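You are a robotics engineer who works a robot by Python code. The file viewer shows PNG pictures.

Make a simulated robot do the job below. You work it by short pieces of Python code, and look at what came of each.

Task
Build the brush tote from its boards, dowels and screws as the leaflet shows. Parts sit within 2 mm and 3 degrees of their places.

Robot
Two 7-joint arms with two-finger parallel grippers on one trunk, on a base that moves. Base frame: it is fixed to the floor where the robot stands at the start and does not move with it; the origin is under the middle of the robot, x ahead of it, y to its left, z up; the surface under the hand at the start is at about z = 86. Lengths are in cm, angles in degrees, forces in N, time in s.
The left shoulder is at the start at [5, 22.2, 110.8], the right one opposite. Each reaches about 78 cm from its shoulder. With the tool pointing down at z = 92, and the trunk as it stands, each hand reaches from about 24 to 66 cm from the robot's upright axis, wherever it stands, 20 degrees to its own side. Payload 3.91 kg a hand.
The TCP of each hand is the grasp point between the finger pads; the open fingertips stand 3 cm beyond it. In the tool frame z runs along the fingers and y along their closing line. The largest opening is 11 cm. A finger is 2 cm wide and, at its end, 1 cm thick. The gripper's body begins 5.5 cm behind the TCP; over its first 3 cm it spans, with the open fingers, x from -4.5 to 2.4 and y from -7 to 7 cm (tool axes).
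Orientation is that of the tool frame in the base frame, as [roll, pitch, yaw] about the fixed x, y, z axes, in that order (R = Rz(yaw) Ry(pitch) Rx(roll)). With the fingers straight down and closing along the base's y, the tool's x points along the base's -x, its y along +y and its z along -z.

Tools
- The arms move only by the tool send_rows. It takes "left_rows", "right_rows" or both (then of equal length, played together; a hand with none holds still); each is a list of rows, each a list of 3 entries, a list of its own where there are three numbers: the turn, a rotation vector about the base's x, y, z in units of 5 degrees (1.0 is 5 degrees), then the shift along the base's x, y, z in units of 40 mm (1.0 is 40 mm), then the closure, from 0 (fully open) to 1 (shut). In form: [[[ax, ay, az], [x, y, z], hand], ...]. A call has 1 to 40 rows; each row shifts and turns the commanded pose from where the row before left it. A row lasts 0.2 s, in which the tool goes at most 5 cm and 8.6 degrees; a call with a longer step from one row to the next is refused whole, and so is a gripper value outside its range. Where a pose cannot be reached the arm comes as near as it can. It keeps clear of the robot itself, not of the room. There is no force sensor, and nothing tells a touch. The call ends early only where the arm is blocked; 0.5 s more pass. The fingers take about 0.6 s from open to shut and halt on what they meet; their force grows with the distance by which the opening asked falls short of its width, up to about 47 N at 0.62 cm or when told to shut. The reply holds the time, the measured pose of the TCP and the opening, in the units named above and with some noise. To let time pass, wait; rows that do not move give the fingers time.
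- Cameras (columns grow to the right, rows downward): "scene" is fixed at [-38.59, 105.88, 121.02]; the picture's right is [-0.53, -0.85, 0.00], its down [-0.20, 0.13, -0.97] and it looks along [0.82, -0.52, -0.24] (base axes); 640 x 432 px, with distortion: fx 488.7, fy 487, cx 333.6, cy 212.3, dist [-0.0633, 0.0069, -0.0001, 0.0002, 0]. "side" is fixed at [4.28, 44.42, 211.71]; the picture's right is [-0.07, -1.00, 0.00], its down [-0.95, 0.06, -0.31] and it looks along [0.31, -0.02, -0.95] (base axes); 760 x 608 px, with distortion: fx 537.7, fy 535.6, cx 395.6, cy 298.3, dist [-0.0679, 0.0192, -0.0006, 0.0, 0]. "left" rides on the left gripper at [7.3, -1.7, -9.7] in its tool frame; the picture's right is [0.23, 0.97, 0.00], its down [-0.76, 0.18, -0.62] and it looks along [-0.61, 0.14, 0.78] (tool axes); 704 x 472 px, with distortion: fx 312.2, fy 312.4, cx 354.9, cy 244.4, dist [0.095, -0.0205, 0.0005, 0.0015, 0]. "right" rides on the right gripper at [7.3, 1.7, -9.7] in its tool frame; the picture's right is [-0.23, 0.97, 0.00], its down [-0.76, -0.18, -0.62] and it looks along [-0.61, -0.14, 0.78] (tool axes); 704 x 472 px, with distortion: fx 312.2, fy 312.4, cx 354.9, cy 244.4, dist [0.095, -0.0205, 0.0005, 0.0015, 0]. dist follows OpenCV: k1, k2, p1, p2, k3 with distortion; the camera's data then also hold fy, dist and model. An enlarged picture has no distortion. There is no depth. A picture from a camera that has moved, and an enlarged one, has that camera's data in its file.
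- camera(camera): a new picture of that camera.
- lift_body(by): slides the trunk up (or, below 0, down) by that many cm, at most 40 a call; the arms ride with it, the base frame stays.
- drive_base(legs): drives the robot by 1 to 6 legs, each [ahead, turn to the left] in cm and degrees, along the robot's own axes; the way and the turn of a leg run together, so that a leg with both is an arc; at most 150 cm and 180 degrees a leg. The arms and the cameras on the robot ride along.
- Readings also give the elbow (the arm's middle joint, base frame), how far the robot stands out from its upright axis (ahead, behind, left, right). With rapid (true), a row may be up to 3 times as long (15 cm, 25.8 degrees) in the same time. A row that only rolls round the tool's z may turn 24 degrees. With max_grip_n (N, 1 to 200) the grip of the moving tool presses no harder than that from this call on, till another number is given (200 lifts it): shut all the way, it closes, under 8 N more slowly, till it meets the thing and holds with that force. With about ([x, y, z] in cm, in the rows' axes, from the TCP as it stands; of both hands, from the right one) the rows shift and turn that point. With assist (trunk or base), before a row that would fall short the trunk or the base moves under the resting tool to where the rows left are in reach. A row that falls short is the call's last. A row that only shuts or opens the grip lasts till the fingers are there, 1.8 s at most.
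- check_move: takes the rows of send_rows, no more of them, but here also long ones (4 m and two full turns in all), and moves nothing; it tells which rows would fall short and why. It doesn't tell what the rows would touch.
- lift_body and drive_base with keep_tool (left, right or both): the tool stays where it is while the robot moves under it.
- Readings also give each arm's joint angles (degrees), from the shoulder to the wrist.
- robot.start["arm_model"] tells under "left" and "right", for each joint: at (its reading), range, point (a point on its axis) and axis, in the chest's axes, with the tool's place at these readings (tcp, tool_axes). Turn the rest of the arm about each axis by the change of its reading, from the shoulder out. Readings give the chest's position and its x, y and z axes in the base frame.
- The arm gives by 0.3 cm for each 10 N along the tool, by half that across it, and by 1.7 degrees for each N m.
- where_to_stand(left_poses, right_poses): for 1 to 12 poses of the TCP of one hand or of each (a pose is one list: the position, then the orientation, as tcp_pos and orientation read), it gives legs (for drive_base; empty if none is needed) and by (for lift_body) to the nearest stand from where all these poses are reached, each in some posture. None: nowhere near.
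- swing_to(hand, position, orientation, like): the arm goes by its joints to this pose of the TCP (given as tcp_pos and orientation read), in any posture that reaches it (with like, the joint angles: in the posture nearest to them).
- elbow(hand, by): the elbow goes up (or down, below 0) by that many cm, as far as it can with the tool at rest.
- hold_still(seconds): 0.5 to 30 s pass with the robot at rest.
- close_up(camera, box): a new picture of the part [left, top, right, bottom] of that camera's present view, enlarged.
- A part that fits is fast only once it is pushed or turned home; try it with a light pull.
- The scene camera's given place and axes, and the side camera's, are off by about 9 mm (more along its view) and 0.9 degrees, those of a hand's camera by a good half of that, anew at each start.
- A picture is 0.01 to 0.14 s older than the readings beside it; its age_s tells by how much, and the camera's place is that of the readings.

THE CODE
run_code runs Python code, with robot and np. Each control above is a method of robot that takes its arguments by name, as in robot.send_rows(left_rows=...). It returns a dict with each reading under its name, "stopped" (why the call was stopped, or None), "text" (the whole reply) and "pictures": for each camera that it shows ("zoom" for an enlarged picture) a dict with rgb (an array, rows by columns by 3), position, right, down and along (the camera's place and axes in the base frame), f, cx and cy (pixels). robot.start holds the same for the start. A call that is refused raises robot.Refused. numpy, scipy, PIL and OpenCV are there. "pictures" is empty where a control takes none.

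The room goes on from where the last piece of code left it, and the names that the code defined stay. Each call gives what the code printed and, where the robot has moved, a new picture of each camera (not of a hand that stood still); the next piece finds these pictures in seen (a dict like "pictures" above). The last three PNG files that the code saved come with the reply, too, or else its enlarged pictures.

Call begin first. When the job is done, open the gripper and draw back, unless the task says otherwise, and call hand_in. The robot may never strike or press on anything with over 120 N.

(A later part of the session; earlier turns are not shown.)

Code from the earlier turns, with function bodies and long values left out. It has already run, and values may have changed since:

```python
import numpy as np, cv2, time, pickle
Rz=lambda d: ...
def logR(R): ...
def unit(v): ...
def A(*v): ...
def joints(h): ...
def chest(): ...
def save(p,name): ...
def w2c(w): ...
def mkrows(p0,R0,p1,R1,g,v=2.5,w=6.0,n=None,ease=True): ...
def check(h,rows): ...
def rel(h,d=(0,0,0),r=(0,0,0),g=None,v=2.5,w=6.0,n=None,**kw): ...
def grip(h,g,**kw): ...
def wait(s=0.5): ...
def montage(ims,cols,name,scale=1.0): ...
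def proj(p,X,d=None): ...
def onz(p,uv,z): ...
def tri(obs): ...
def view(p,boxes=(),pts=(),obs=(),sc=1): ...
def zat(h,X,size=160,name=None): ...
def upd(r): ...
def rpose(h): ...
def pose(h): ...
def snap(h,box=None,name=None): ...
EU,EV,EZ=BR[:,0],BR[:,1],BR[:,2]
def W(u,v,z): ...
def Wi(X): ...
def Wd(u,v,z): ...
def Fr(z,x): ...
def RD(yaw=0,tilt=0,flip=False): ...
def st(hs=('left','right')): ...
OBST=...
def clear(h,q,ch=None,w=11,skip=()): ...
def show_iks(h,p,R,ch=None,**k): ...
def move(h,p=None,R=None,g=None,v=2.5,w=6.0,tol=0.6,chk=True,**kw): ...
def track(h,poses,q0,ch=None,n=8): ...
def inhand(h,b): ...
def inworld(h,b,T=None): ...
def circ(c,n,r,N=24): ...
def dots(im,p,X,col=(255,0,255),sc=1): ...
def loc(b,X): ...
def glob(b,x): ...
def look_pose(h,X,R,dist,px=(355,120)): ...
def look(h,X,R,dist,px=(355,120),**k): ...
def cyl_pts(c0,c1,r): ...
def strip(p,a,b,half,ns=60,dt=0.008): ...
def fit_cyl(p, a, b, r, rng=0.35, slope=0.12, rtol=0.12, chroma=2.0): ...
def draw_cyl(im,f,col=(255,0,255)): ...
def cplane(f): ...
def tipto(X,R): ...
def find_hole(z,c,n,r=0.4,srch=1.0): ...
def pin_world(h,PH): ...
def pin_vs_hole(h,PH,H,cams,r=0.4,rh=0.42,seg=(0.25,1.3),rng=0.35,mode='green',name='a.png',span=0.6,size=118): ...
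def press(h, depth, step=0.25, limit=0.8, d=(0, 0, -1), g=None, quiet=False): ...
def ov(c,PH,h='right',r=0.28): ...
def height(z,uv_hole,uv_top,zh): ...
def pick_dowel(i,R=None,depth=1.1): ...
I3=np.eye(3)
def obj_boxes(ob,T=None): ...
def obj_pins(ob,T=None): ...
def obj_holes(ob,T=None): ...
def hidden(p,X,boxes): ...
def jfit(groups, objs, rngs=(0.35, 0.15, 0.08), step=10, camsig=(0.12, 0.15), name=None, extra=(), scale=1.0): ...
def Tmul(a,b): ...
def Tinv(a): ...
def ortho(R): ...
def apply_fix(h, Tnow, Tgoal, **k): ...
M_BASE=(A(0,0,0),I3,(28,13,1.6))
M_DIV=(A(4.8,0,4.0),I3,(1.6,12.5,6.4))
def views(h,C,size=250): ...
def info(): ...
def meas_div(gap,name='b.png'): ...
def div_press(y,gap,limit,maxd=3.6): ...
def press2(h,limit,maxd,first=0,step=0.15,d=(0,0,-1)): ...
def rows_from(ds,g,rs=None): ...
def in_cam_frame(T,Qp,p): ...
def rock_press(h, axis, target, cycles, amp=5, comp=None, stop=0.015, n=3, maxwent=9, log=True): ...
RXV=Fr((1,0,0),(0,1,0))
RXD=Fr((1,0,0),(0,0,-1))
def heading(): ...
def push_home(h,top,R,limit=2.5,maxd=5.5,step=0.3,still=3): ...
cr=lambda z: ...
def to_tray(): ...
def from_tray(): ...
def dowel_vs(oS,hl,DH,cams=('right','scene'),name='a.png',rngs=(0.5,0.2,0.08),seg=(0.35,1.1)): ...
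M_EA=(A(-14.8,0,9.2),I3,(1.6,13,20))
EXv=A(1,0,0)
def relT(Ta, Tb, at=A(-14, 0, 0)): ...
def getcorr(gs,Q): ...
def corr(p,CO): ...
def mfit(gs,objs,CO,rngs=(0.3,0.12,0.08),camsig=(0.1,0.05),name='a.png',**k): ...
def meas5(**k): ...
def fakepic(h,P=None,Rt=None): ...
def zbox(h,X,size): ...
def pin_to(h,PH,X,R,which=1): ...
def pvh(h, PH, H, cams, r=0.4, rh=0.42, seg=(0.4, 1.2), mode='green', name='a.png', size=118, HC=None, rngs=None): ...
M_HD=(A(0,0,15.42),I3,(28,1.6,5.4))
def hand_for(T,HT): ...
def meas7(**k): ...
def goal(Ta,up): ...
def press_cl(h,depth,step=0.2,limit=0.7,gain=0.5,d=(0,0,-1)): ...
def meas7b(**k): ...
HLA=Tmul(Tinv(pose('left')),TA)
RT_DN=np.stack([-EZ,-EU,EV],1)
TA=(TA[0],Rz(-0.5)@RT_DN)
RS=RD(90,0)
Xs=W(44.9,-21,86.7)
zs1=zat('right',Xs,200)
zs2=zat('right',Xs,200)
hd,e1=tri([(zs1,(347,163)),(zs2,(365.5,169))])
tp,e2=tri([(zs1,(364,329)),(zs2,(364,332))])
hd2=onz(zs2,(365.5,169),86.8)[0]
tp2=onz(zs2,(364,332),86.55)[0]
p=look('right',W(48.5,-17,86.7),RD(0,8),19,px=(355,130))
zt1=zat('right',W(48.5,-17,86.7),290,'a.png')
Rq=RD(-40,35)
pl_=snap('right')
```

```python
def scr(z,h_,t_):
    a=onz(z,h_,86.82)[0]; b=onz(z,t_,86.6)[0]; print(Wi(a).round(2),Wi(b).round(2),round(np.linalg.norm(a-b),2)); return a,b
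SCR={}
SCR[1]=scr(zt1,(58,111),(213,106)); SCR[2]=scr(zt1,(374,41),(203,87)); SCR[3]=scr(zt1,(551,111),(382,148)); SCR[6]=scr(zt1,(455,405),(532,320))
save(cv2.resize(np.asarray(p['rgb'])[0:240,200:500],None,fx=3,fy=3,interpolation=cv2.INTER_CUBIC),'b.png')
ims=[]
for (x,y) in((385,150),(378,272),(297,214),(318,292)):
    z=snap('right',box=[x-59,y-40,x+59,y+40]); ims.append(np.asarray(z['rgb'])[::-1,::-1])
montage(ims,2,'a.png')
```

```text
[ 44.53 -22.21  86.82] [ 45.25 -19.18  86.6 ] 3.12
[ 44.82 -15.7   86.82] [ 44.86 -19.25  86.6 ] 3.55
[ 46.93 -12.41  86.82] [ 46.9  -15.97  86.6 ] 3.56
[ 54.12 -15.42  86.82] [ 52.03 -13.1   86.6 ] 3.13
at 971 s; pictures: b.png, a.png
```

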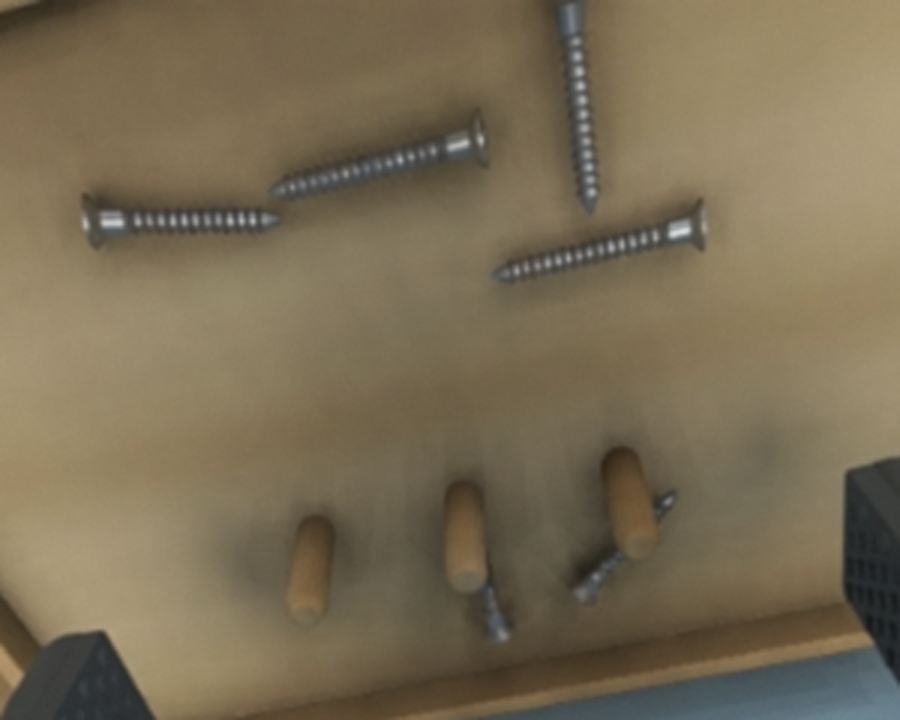

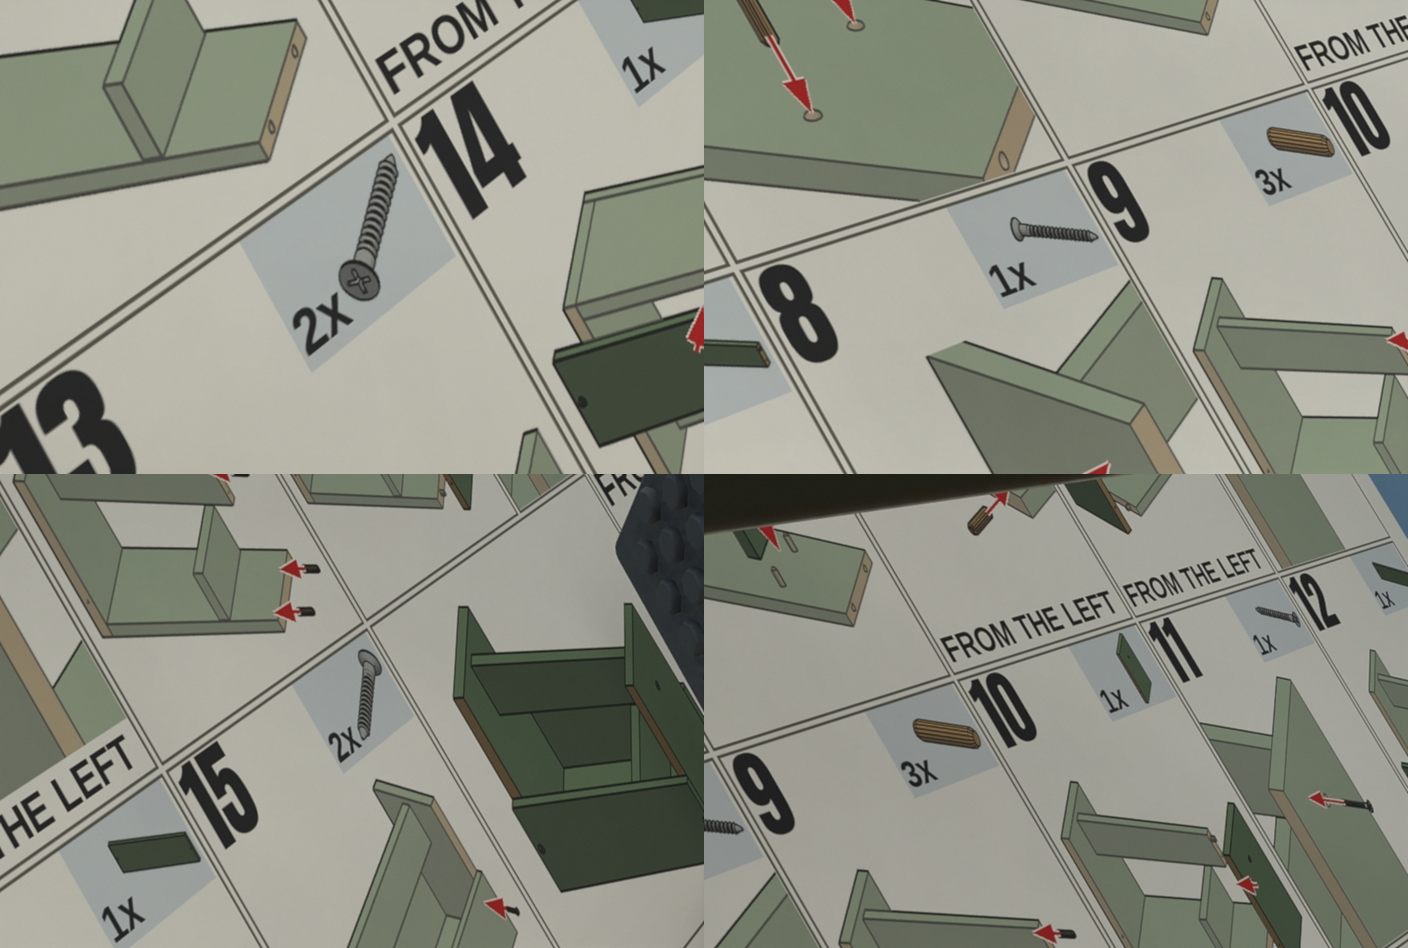

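```python
def screw_pose(hd,tp,up=0.0,at=1.42,floor=86.45):
    dv=unit((tp-hd)*A(1,1,0)); yaw=np.degrees(np.arctan2(dv@EV,dv@EU)); R=RD(yaw,0); X=hd+dv*at; X[2]=floor+up; return tipto(X,R),R
move('right',tipto(W(38,-24,99),RD(-60,10)),RD(-60,10),v=3,g=w2c(1.5))
Ps,Rs=screw_pose(*SCR[2],up=5); move('right',Ps,Rs,v=2.5)
Ps,Rs=screw_pose(*SCR[2],up=1.3); move('right',Ps,Rs,v=1.5); wait()
zs2=zat('right',(SCR[2][0]+SCR[2][1])/2,150); save(view(zs2,pts=np.array(SCR[2])),'a.png'); st('right'); print(proj(zs2,np.array(SCR[2])))
```

```text
right uvz [ 44.79 -16.97  90.75] z [-0.    -0.003 -1.   ] x [-0.021  1.    -0.003] w 1.54 q [  92.   70. -116.   45.  109.  -73.  105.] elb [ 18. -23. 118.]
[[308.598  92.526]
 [380.827 362.179]]
at 976 s; pictures: scene, right, left, side, a.png
```

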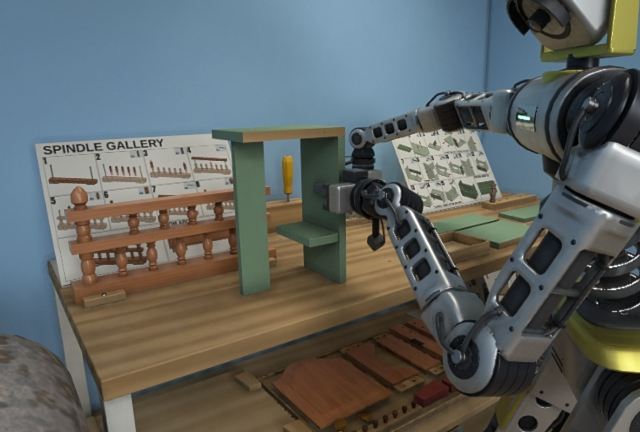

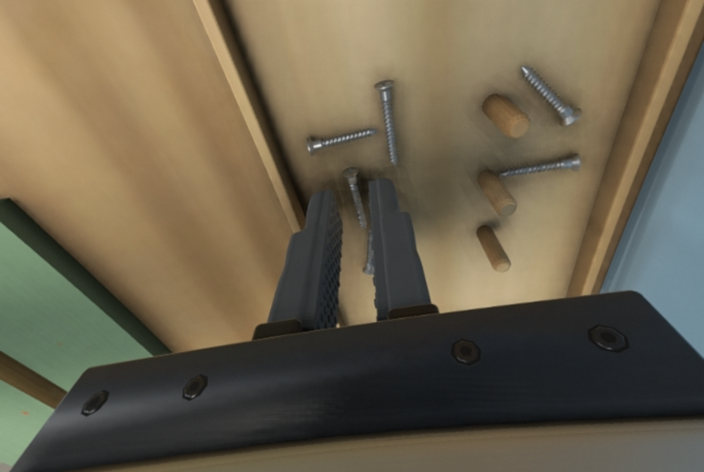

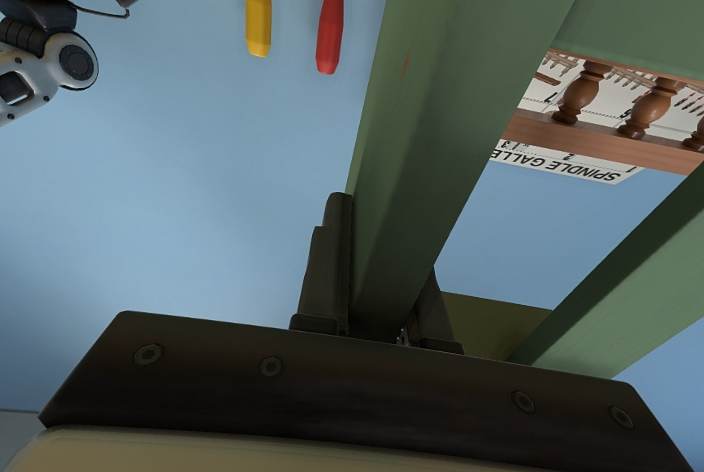

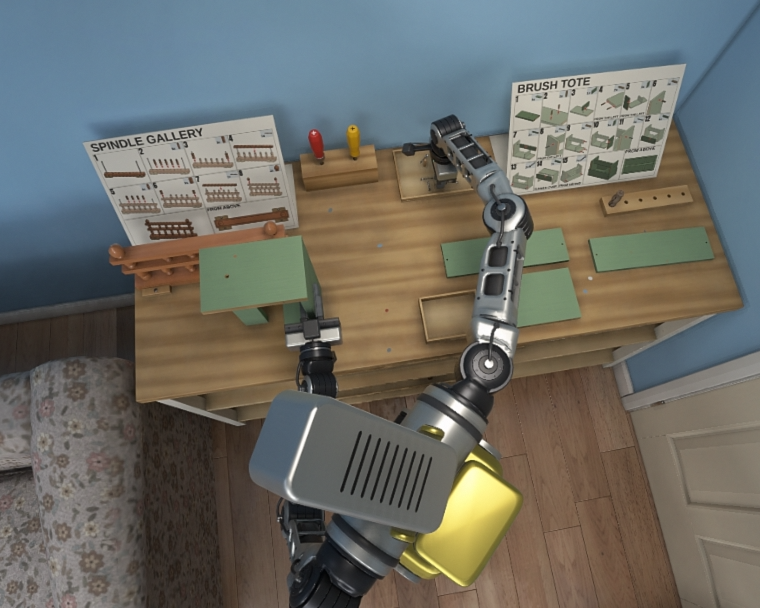

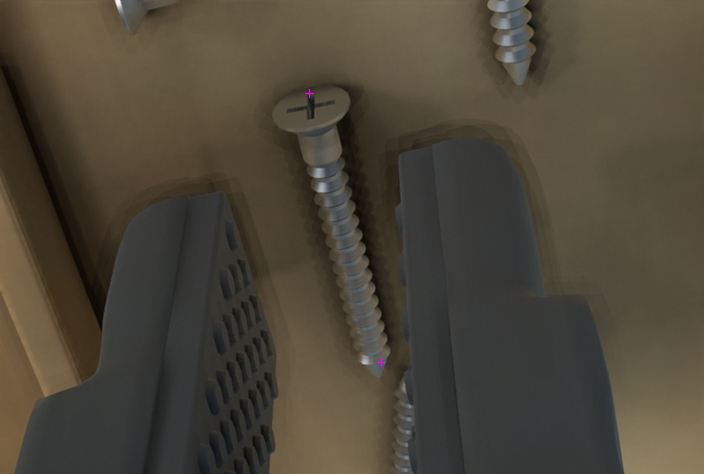

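```python
SCR[2]=scr(zs2,(311,106),(380,378))
Ps,Rs=screw_pose(*SCR[2],up=0.5); move('right',Ps,Rs,v=0.6); snap('right')
done,lag=press('right',1.0,step=0.1,limit=0.17); snap('right'); print('tips',pose('right')[0][2]-3)
rel('right',(0,0,max(0.0,lag-0.02)),n=1); wait()
za=zat('right',SCR[2][0],118)
print(grip('right',w2c(0.8)),grip('right',1.0,max_grip_n=200)); wait(); zb=zat('right',SCR[2][0],118)
Pp=pose('right'); SH=[Pp[1].T@(x-Pp[0]) for x in SCR[2]]; print(SH)
rel('right',(0,0,4),v=0.8); wait(); zc=zat('right',pin_world('right',SH)[0],118)
montage([za,zb,view(zc,pts=np.array(pin_world('right',SH)))],2,'a.png'); st('right')
```

```text
[ 44.81 -15.85  86.82] [ 44.81 -19.47  86.6 ] 3.63
press (sent,lag): [(0.1, -0.01), (0.2, 0.09), (0.3, 0.11), (0.4, -0.03), (0.5, 0.1), (0.6, 0.19)] side [-0.09 -0.03  0.  ]
tips 86.51503093028268
0.88 0.26
[array([ 1.432, -0.101,  2.758]), array([-2.189, -0.098,  2.978])]
right uvz [ 44.76 -17.32  93.6 ] z [-0.     0.001 -1.   ] x [-0.001  1.     0.001] w 0.26 q [  96.   72. -114.   46.  105.  -78.  107.] elb [ 17. -24. 118.]
at 985 s; pictures: scene, right, left, side, a.png
```

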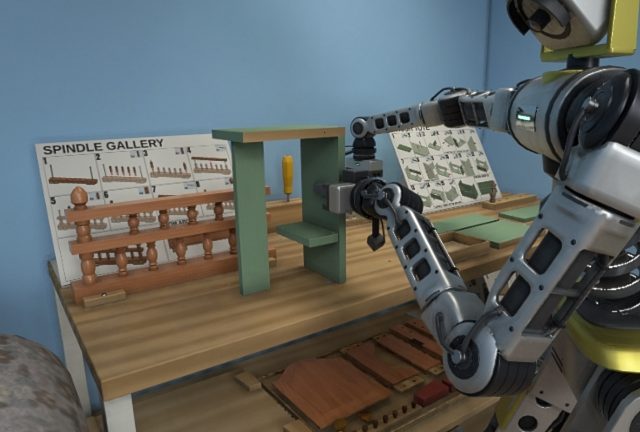

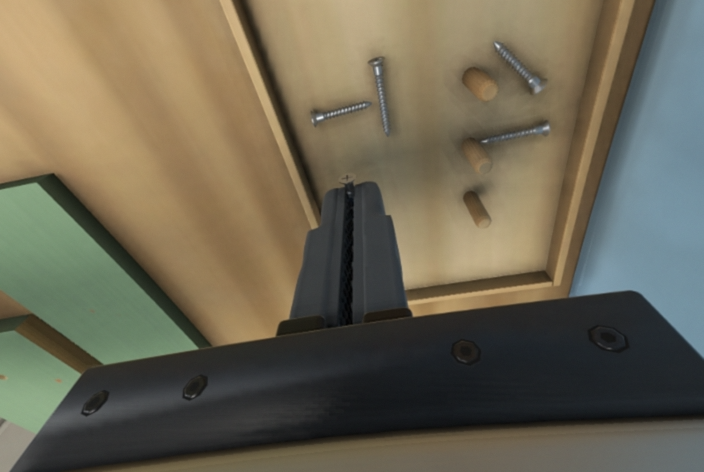

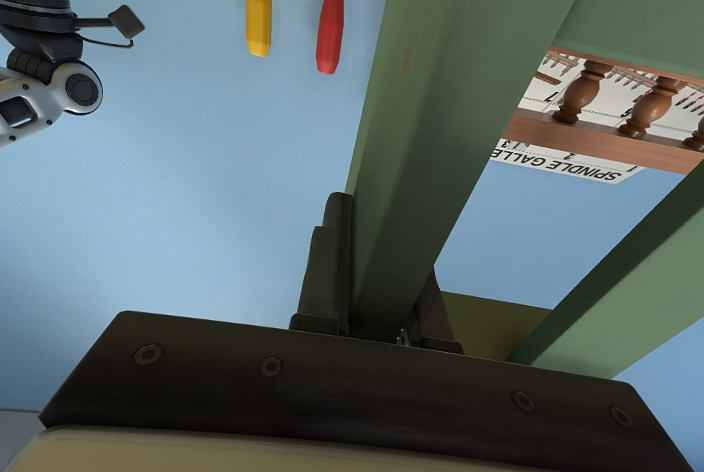

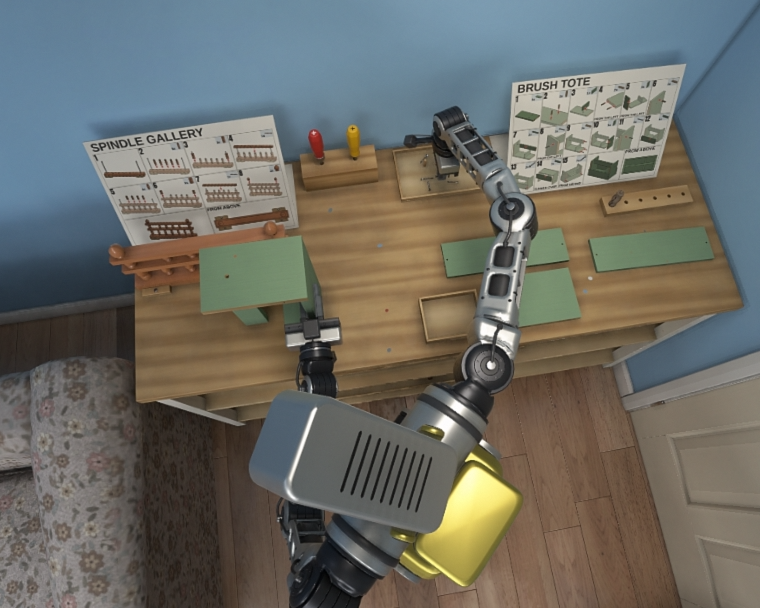

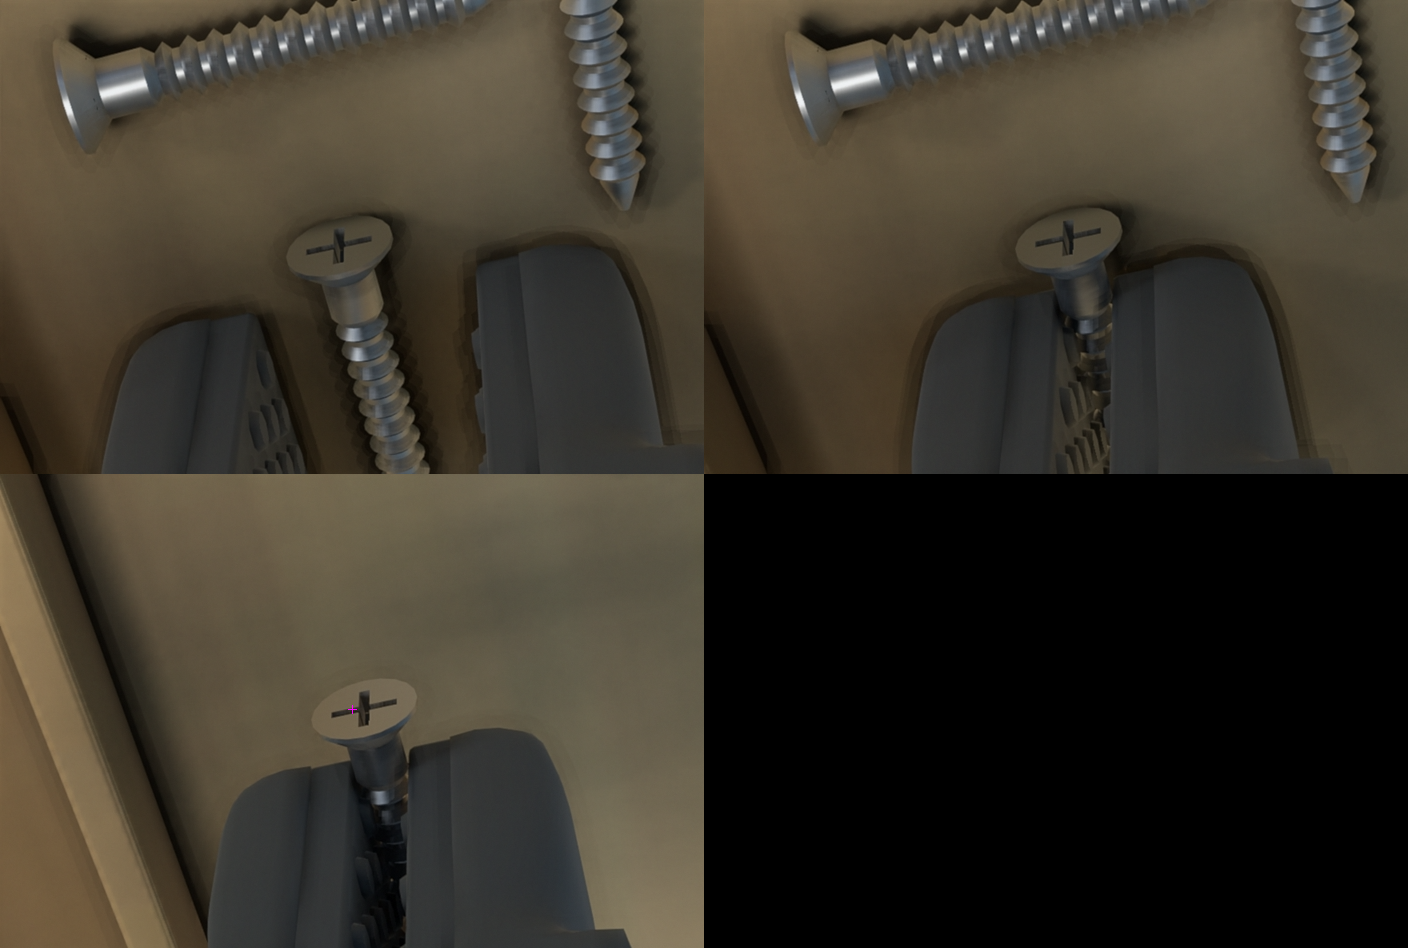

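```python
SH=[A(1.43,0,2.72),A(-2.1,0,2.92)]
HS=glob(TA,A(-15.6,0,14)); print(Wi(HS))
def screw_R(yaw,SH):
    d=unit(SH[1]-SH[0]); return RD(yaw,90-np.degrees(np.arctan2(d[2],-d[0])),True)
RSI=screw_R(10,SH); print(RSI@unit(SH[1]-SH[0]))
Pg=pin_to('right',SH,HS+A(0,0,1),RSI)
c0,Rc0=chest()
for back in(0,8,14,20):
    for dz in (0,):
        print('back',back); show_iks('right',Pg,RSI,ch=(c0-Rc0[:,0]*back+A(0,0,dz),Rc0),n=8)
```

```text
[ 15.093  31.877 115.779]
[-0. -0. -1.]
back 0
   margin 12 [ 131.   -4. -128.  101. -122.  103.  130.] elbow [  4.   7. 137.] clear (0.6, 'asm', 9) path 
   margin 12 [  48.  -11.  -43.  101.  -60. -102. -138.] elbow [  1.   9. 100.] clear (0.6, 'asm', 9) path 
   margin 8 [ 45. -15. -40. 101. 116.  98.  39.] elbow [-1.  9. 99.] clear (0.6, 'asm', 9) path 
back 8
   margin 18 [ 120.   -2. -125.   82. -134.   97.  117.] elbow [  1.   3. 132.] clear (0.6, 'asm', 9) path 
   margin 16 [  60.   -7.  -46.   82.  -46.  -97. -125.] elbow [ -1.   4. 105.] clear (0.6, 'asm', 9) path 
   margin 10 [ 55. -13. -37.  82. 124.  91.  50.] elbow [ -4.   5. 103.] clear (0.6, 'asm', 9) path 
back 14
   margin 17 [  71.   -6.  -52.   64.  -34.  -91. -114.] elbow [ -3.   1. 110.] clear (0.6, 'asm', 9) path 
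   margin 9 [ 64. -14. -36.  64. 128.  84.  58.] elbow [ -7.   3. 107.] clear (0.6, 'asm', 9) path 
back 20
   margin 11 [  85.  -12.  -67.   34.  -18.  -78. -100.] elbow [ -9.  -0. 116.] clear (0.6, 'asm', 9) path 
   margin 6 [  78.  -17.  -38.   34.  -46.  -73. -108.] elbow [-12.   0. 114.] clear (0.6, 'asm', 9) path 
   margin 4 [ 76. -19. -32.  34. 128.  72.  71.] elbow [-12.   1. 113.] clear (0.6, 'asm', 9) path
at 985 s; pictures: none, as the robot has not moved
```

```python
grip('left',w2c(4.5)); rel('left',-EU*9,v=1.5)
move('left',W(1,32,103),Rz(15)@RXD,v=2.5); move('left',W(-1,48,103),Rz(35)@RXD,v=2.5)
move('right',W(40,-14,104),v=2.5)
Pover=pin_to('right',SH,HS+A(0,0,5),RSI)
for nm,wp in dict(
 a=[(W(38,-2,118),Fr((1,0,-1),(0,1,0))),(W(36,8,123),Fr((1,0.3,-0.2),(0,1,1))),(W(26,22,124),RD(25,85,True)),(Pover,RSI),(Pg,RSI)],
 b=[(W(36,-4,112),RD(-150,0)),(W(34,6,120),RD(20,40,True)),(W(26,22,124),RD(25,80,True)),(Pover,RSI),(Pg,RSI)],
 c=[(W(36,-4,112),RD(0,20)),(W(36,0,116),RD(45,70)),(W(32,10,122),Fr((1,1,0),(1,-1,0))),(W(26,22,124),RD(25,85,True)),(Pover,RSI),(Pg,RSI)]).items():
    print(nm)
    for t in track('right',wp,joints('right')): print('  ',t,clear('right',np.array(t[1],float),w=1))
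    rows=[]; a_=pose('right')
    for b_ in wp: rows+=mkrows(*a_,*b_,1,n=5,ease=False); a_=b_
    print(check('right',rows)[:300])
```

```text
a
   (17, [114, 79, -91, 106, 58, -94, 155]) (11.4, 'drivers', 12)
   (-1, [43, 30, 2, 120, -1, -89, 158]) (5.1, 'tray2', 2)
   (-1, [44, -23, 4, 119, -36, -72, 172]) (0.6, 'asm', 5)
   (-1, [42, -23, -26, 99, -77, -86, 172]) (-1.7, 'asm', 7)
   (-1, [35, -23, -28, 100, -79, -81, 172]) (-2.7, 'asm', 7)
right hand would fall short: row 15, 16, 17, 18, 19, 20, 21, 22, 23, 24, 25 (row 15: the arm would meet the robot's body; short by 1.0 cm and 2.0 degrees; another posture of the arm reaches the last pose; with assist the robot looks for a place from which the rows are in reach)
b
   (-1, [133, 68, -125, 77, 103, -100, 172]) (10.0, 'drivers', 14)
   (-1, [138, 69, -115, 105, 77, -83, 172]) (12.0, 'asm', 7)
   (-1, [48, -23, 4, 118, -37, -79, 172]) (1.7, 'asm', 5)
   (-1, [42, -23, -26, 99, -77, -86, 172]) (-1.7, 'asm', 7)
   (-1, [35, -23, -28, 100, -79, -81, 172]) (-2.7, 'asm', 7)
right hand would fall short: row 4, 5, 6, 7, 8, 9, 10, 11, 12, 13, 14, 15, 16, 17, 18, 19, 20, 21, 22, 23, 24, 25 (row 4: joint 7 at its end (1 is at the shoulder); short by 2.3 cm and 10.0 degrees; another posture of the arm reaches the last pose; with assist the robot looks for a place from which 
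c
   (16, [115, 79, -97, 97, 79, -98, 59]) (9.7, 'drivers', 14)
   (23, [106, 103, -94, 118, 67, -35, 27]) (11.3, 'drivers', 12)
   (17, [97, 89, -89, 126, 14, -38, -11]) (9.1, 'asm', 9)
   (17, [109, 49, -96, 119, 20, -90, -91]) (4.5, 'asm', 8)
   (1, [123, 5, -113, 100, 46, -113, -65]) (3.5, 'asm', 9)
   (4, [130, -3, -126, 101, 57, -104, -51]) (0.9, 'asm', 9)
every row is in reach
at 997 s; pictures: scene, right, left, side
```

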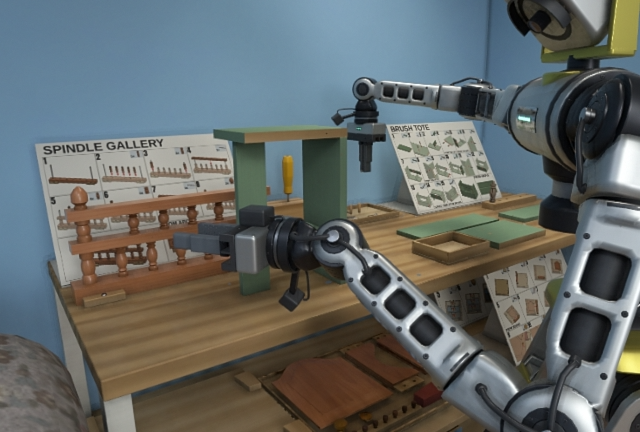

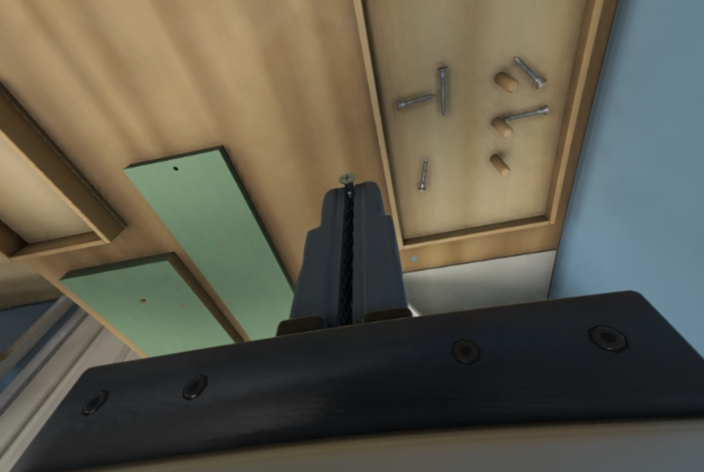

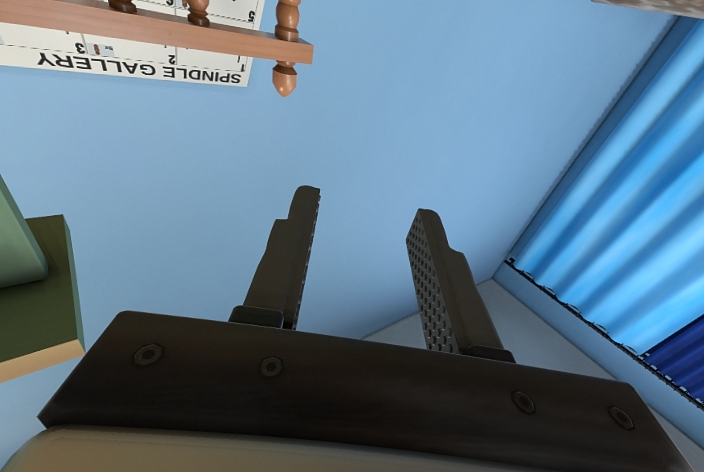

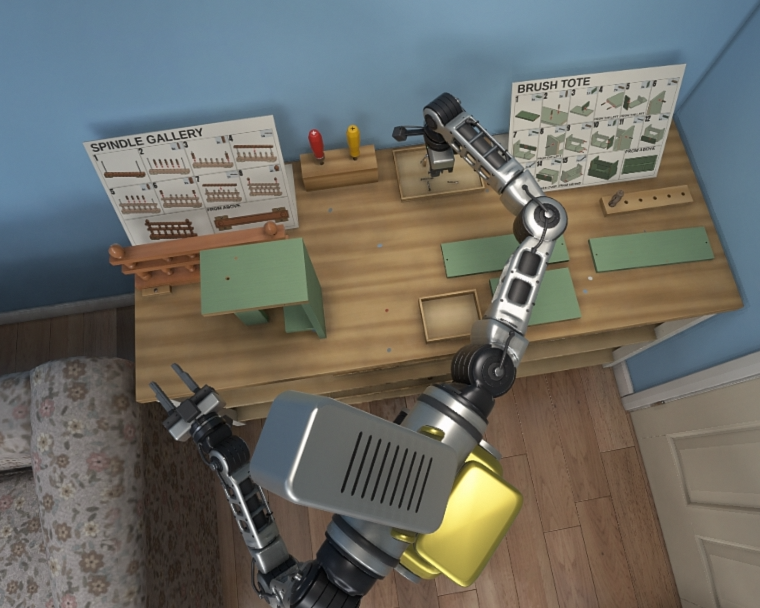

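```python
for p_,R_ in [(W(36,-4,112),RD(0,20)),(W(36,0,118),RD(45,70)),(W(32,10,124),Fr((1,1,0),(1,-1,0))),(W(26,22,126),RD(25,85,True)),(Pover+A(0,0,1),RSI)]:
    move('right',p_,R_,v=2.5,w=7)
wait(); st('right')
oA=dict(T=TA,boxes=[M_EA,M_BASE,M_DIV,M_HD],holes=[(A(-15.6,0,14),-EXv,0.42,'green')],sig=A(.5,.5,.4,.2,.2,1))
p=snap('right'); z=zat('scene',HS+A(0,0,2),130); z2=zat('right',HS,300)
montage([view(x,obj_boxes(oA),pts=np.array(pin_world('right',SH))) for x in (p,z,z2)],2,'a.png')
```

```text
right uvz [ 12.3   31.39 123.95] z [ 0.983  0.174 -0.061] x [0.06  0.01  0.998] w 0.26 q [ 122.    6. -109.   99.   43. -115.  -68.] elb [  9.   5. 133.]
at 1012 s; pictures: scene, right, side, a.png
```

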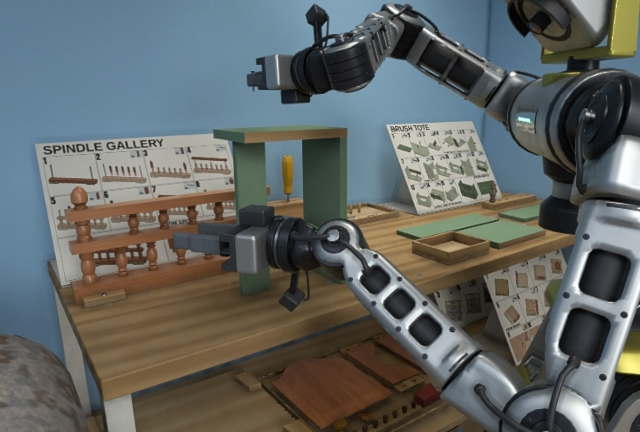

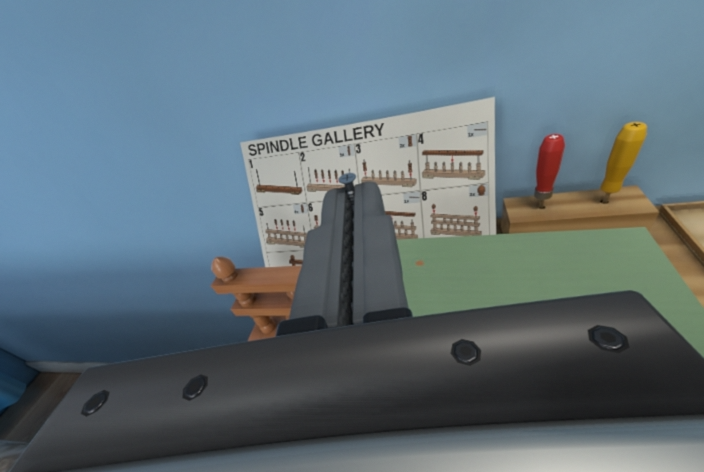

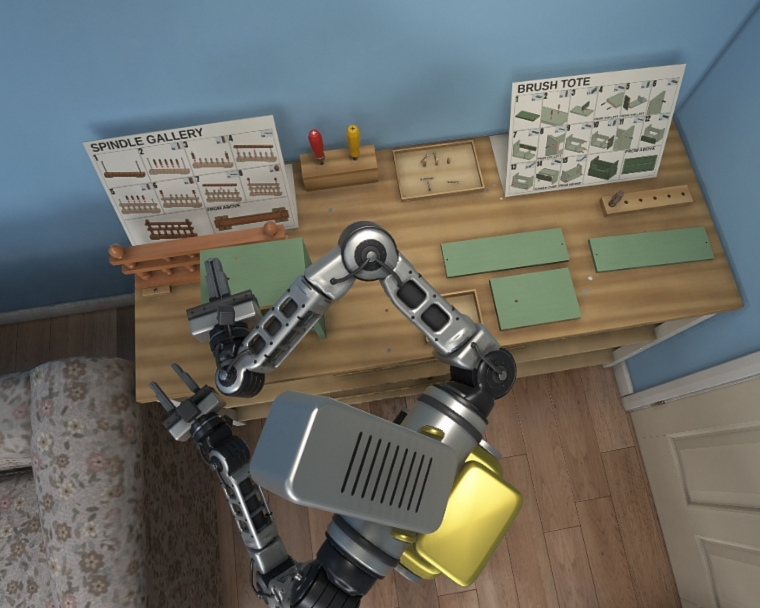

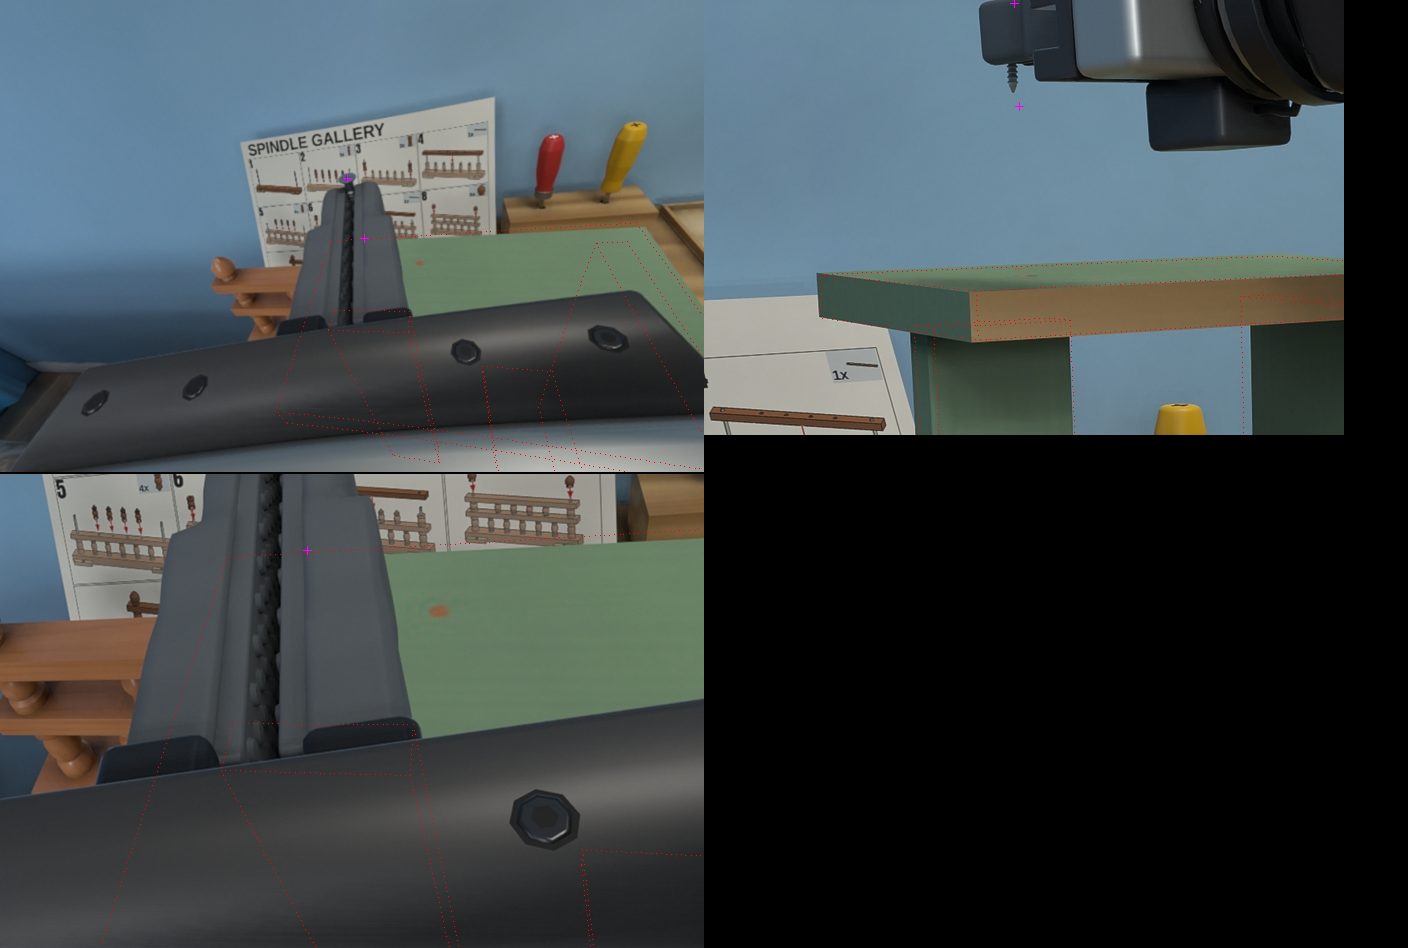

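```python
RLS=Rz(-25)@RXV
move('left',W(4,50,114),Rz(10)@Fr((1,0,0),(0,1,-0.6)),v=2.5,g=0)
move('left',W(12,47,122),RLS,v=2.5)
move('right',pin_to('right',SH,HS+Wd(-0.3,0,2.0),RSI),RSI,v=1); wait()
pl_=snap('left'); pr_=snap('right'); z=zat('scene',HS+A(0,0,1),130); zl=zat('left',HS+A(0,0,1),118)
montage([view(x,obj_boxes(oA),pts=np.array(pin_world('right',SH))) for x in (pl_,pr_,zl,z)],2,'a.png'); st()
```

```text
left uvz [ 12.08  47.09 122.07] z [ 0.907 -0.421  0.001] x [0.42  0.907 0.009] w 10.96 q [ 101.   32. -102.   67.   13.   36.   -3.] elb [-33.  48. 123.]
right uvz [ 12.17  31.44 120.15] z [ 0.984  0.173 -0.053] x [0.051 0.014 0.999] w 0.26 q [ 125.    2. -119.  101.   50. -111.  -58.] elb [  7.   6. 134.]
at 1020 s; pictures: scene, right, left, side, a.png
```

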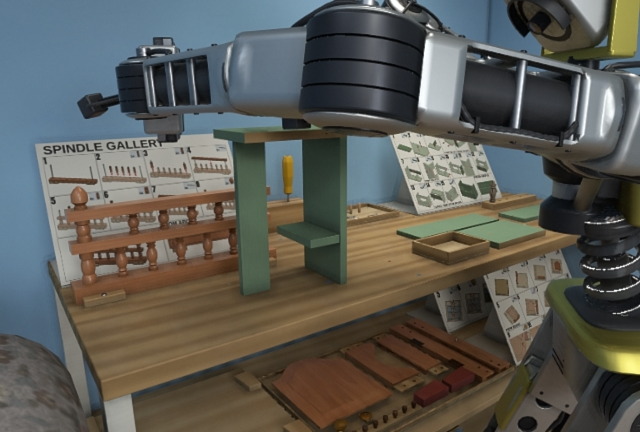

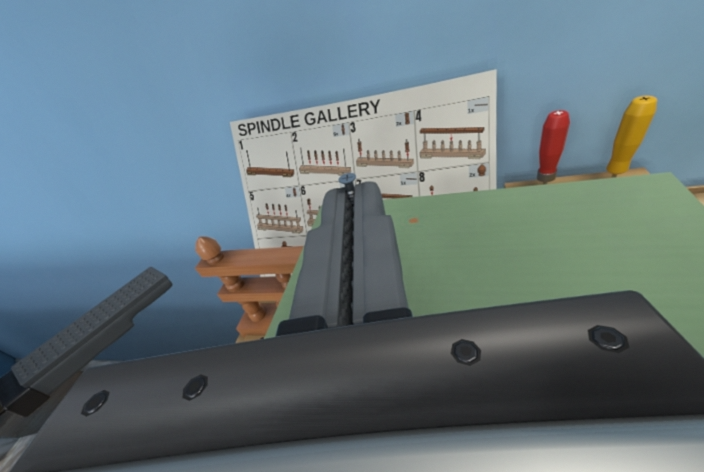

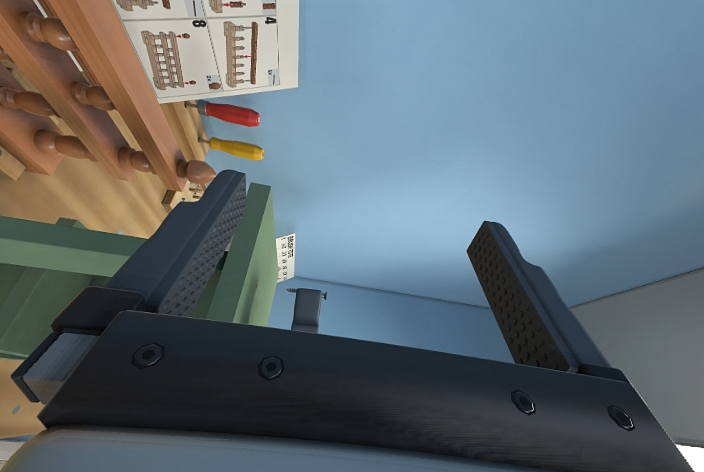

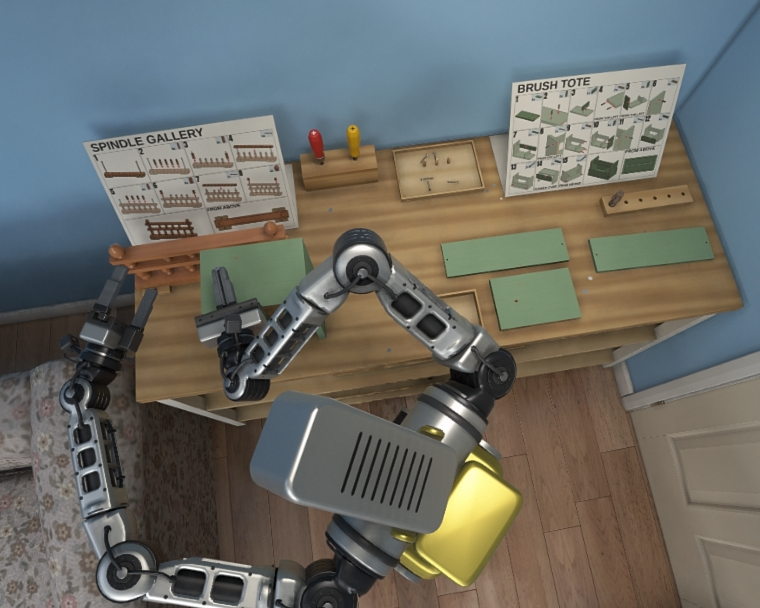

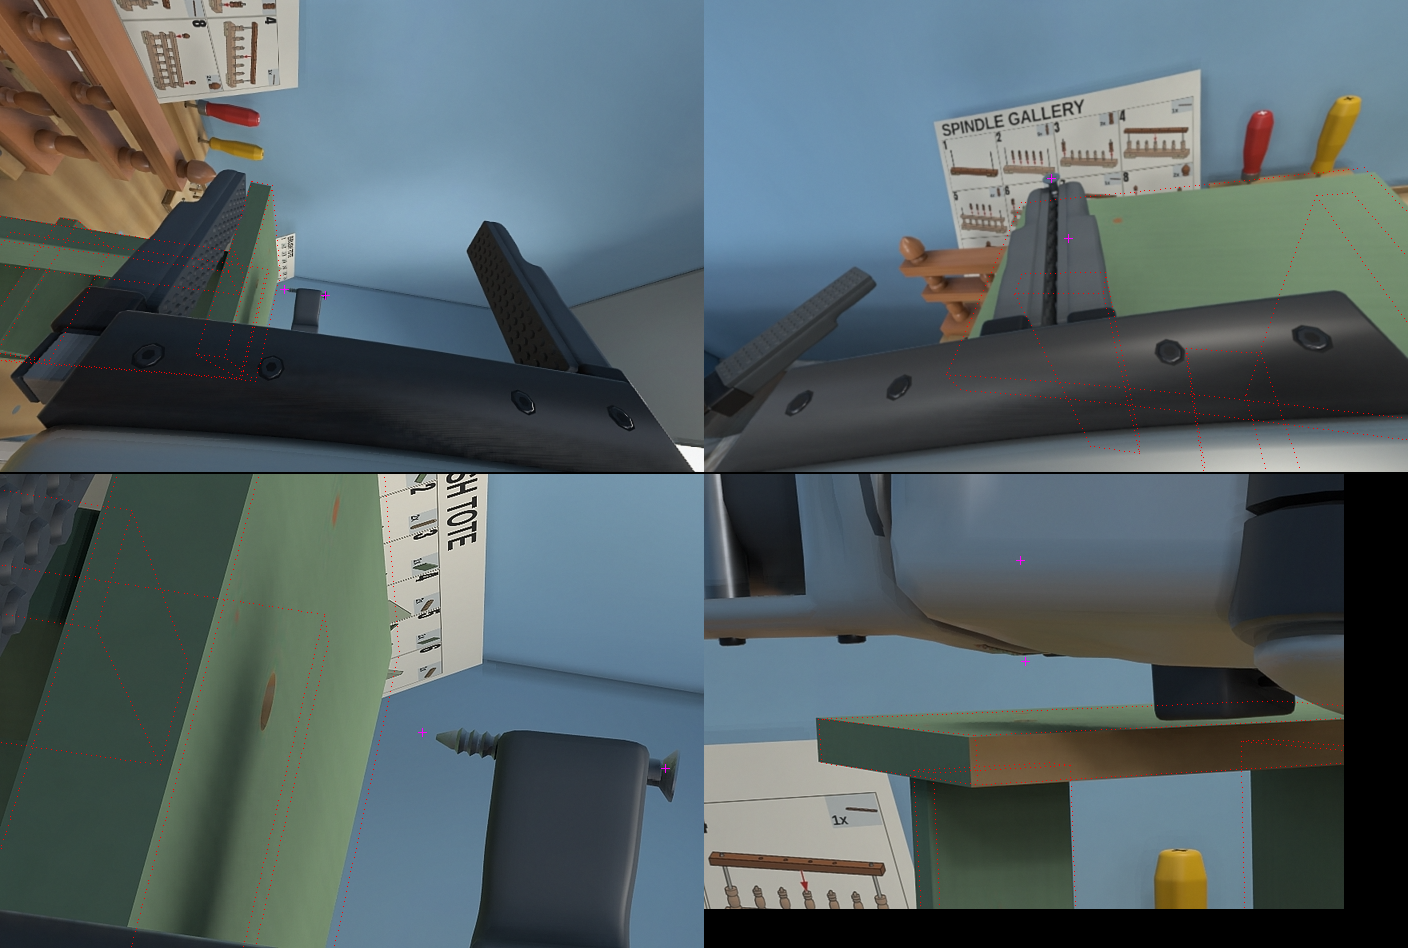

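```python
r=upd(robot.elbow(hand='left',by=-22)); print(r['stopped']); wait(); st('left')
CO={'scene':(A(1.0,-1.1,-0.2),I3)}
oA=dict(T=(TA[0]+Wd(-0.15,-0.1,0),TA[1]),boxes=[M_EA,M_BASE,M_DIV,M_HD],holes=[(A(-15.6,0,14),-EXv,0.42,'green')],sig=A(.5,.5,.4,.2,.2,1))
pl_=snap('left'); pr_=snap('right'); z=zat('scene',HS+A(0,0,1),107); z3=zat('scene',W(15,27,108),220); zl=zat('left',HS+A(0,0,1),118)
gs=[[pl_,zl],[pr_],[z,z3]]
Ts=mfit(gs,[oA],CO,rngs=(0.6,0.3,0.12,0.08),camsig=(0.3,0.15),name='a.png'); print({k:(v[0].round(2),logR(v[1]).round(2)) for k,v in CO.items()})
HSf=glob(oA['T'],A(-15.6,0,14)); print(Wi(HSf))
montage([view(corr(x,CO),pts=np.array([HSf,HSf+A(0,0,2)])) for x in (zl,z)],2,'b.png')
```

```text
None
left uvz [ 12.04  47.13 122.04] z [ 0.907 -0.42   0.001] x [0.42  0.907 0.007] w 10.96 q [ 62.   5.  -9.  67. -95.  68.  41.] elb [-24.  40. 106.]
  jfit edges 303 pins 0 holes 0 med 0.017 inl 0.80
{'scene': (array([ 1.34, -1.16, -0.06]), array([ 0.1 ,  0.07, -0.01])), 'left': (array([-0.33, -0.01, -0.06]), array([-0.11, -0.04, -0.02])), 'right': (array([ 0.02,  0.11, -0.01]), array([-0.02, -0.  ,  0.03]))}
[ 14.89   31.678 115.654]
at 1023 s; pictures: scene, side, a.png, b.png
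```

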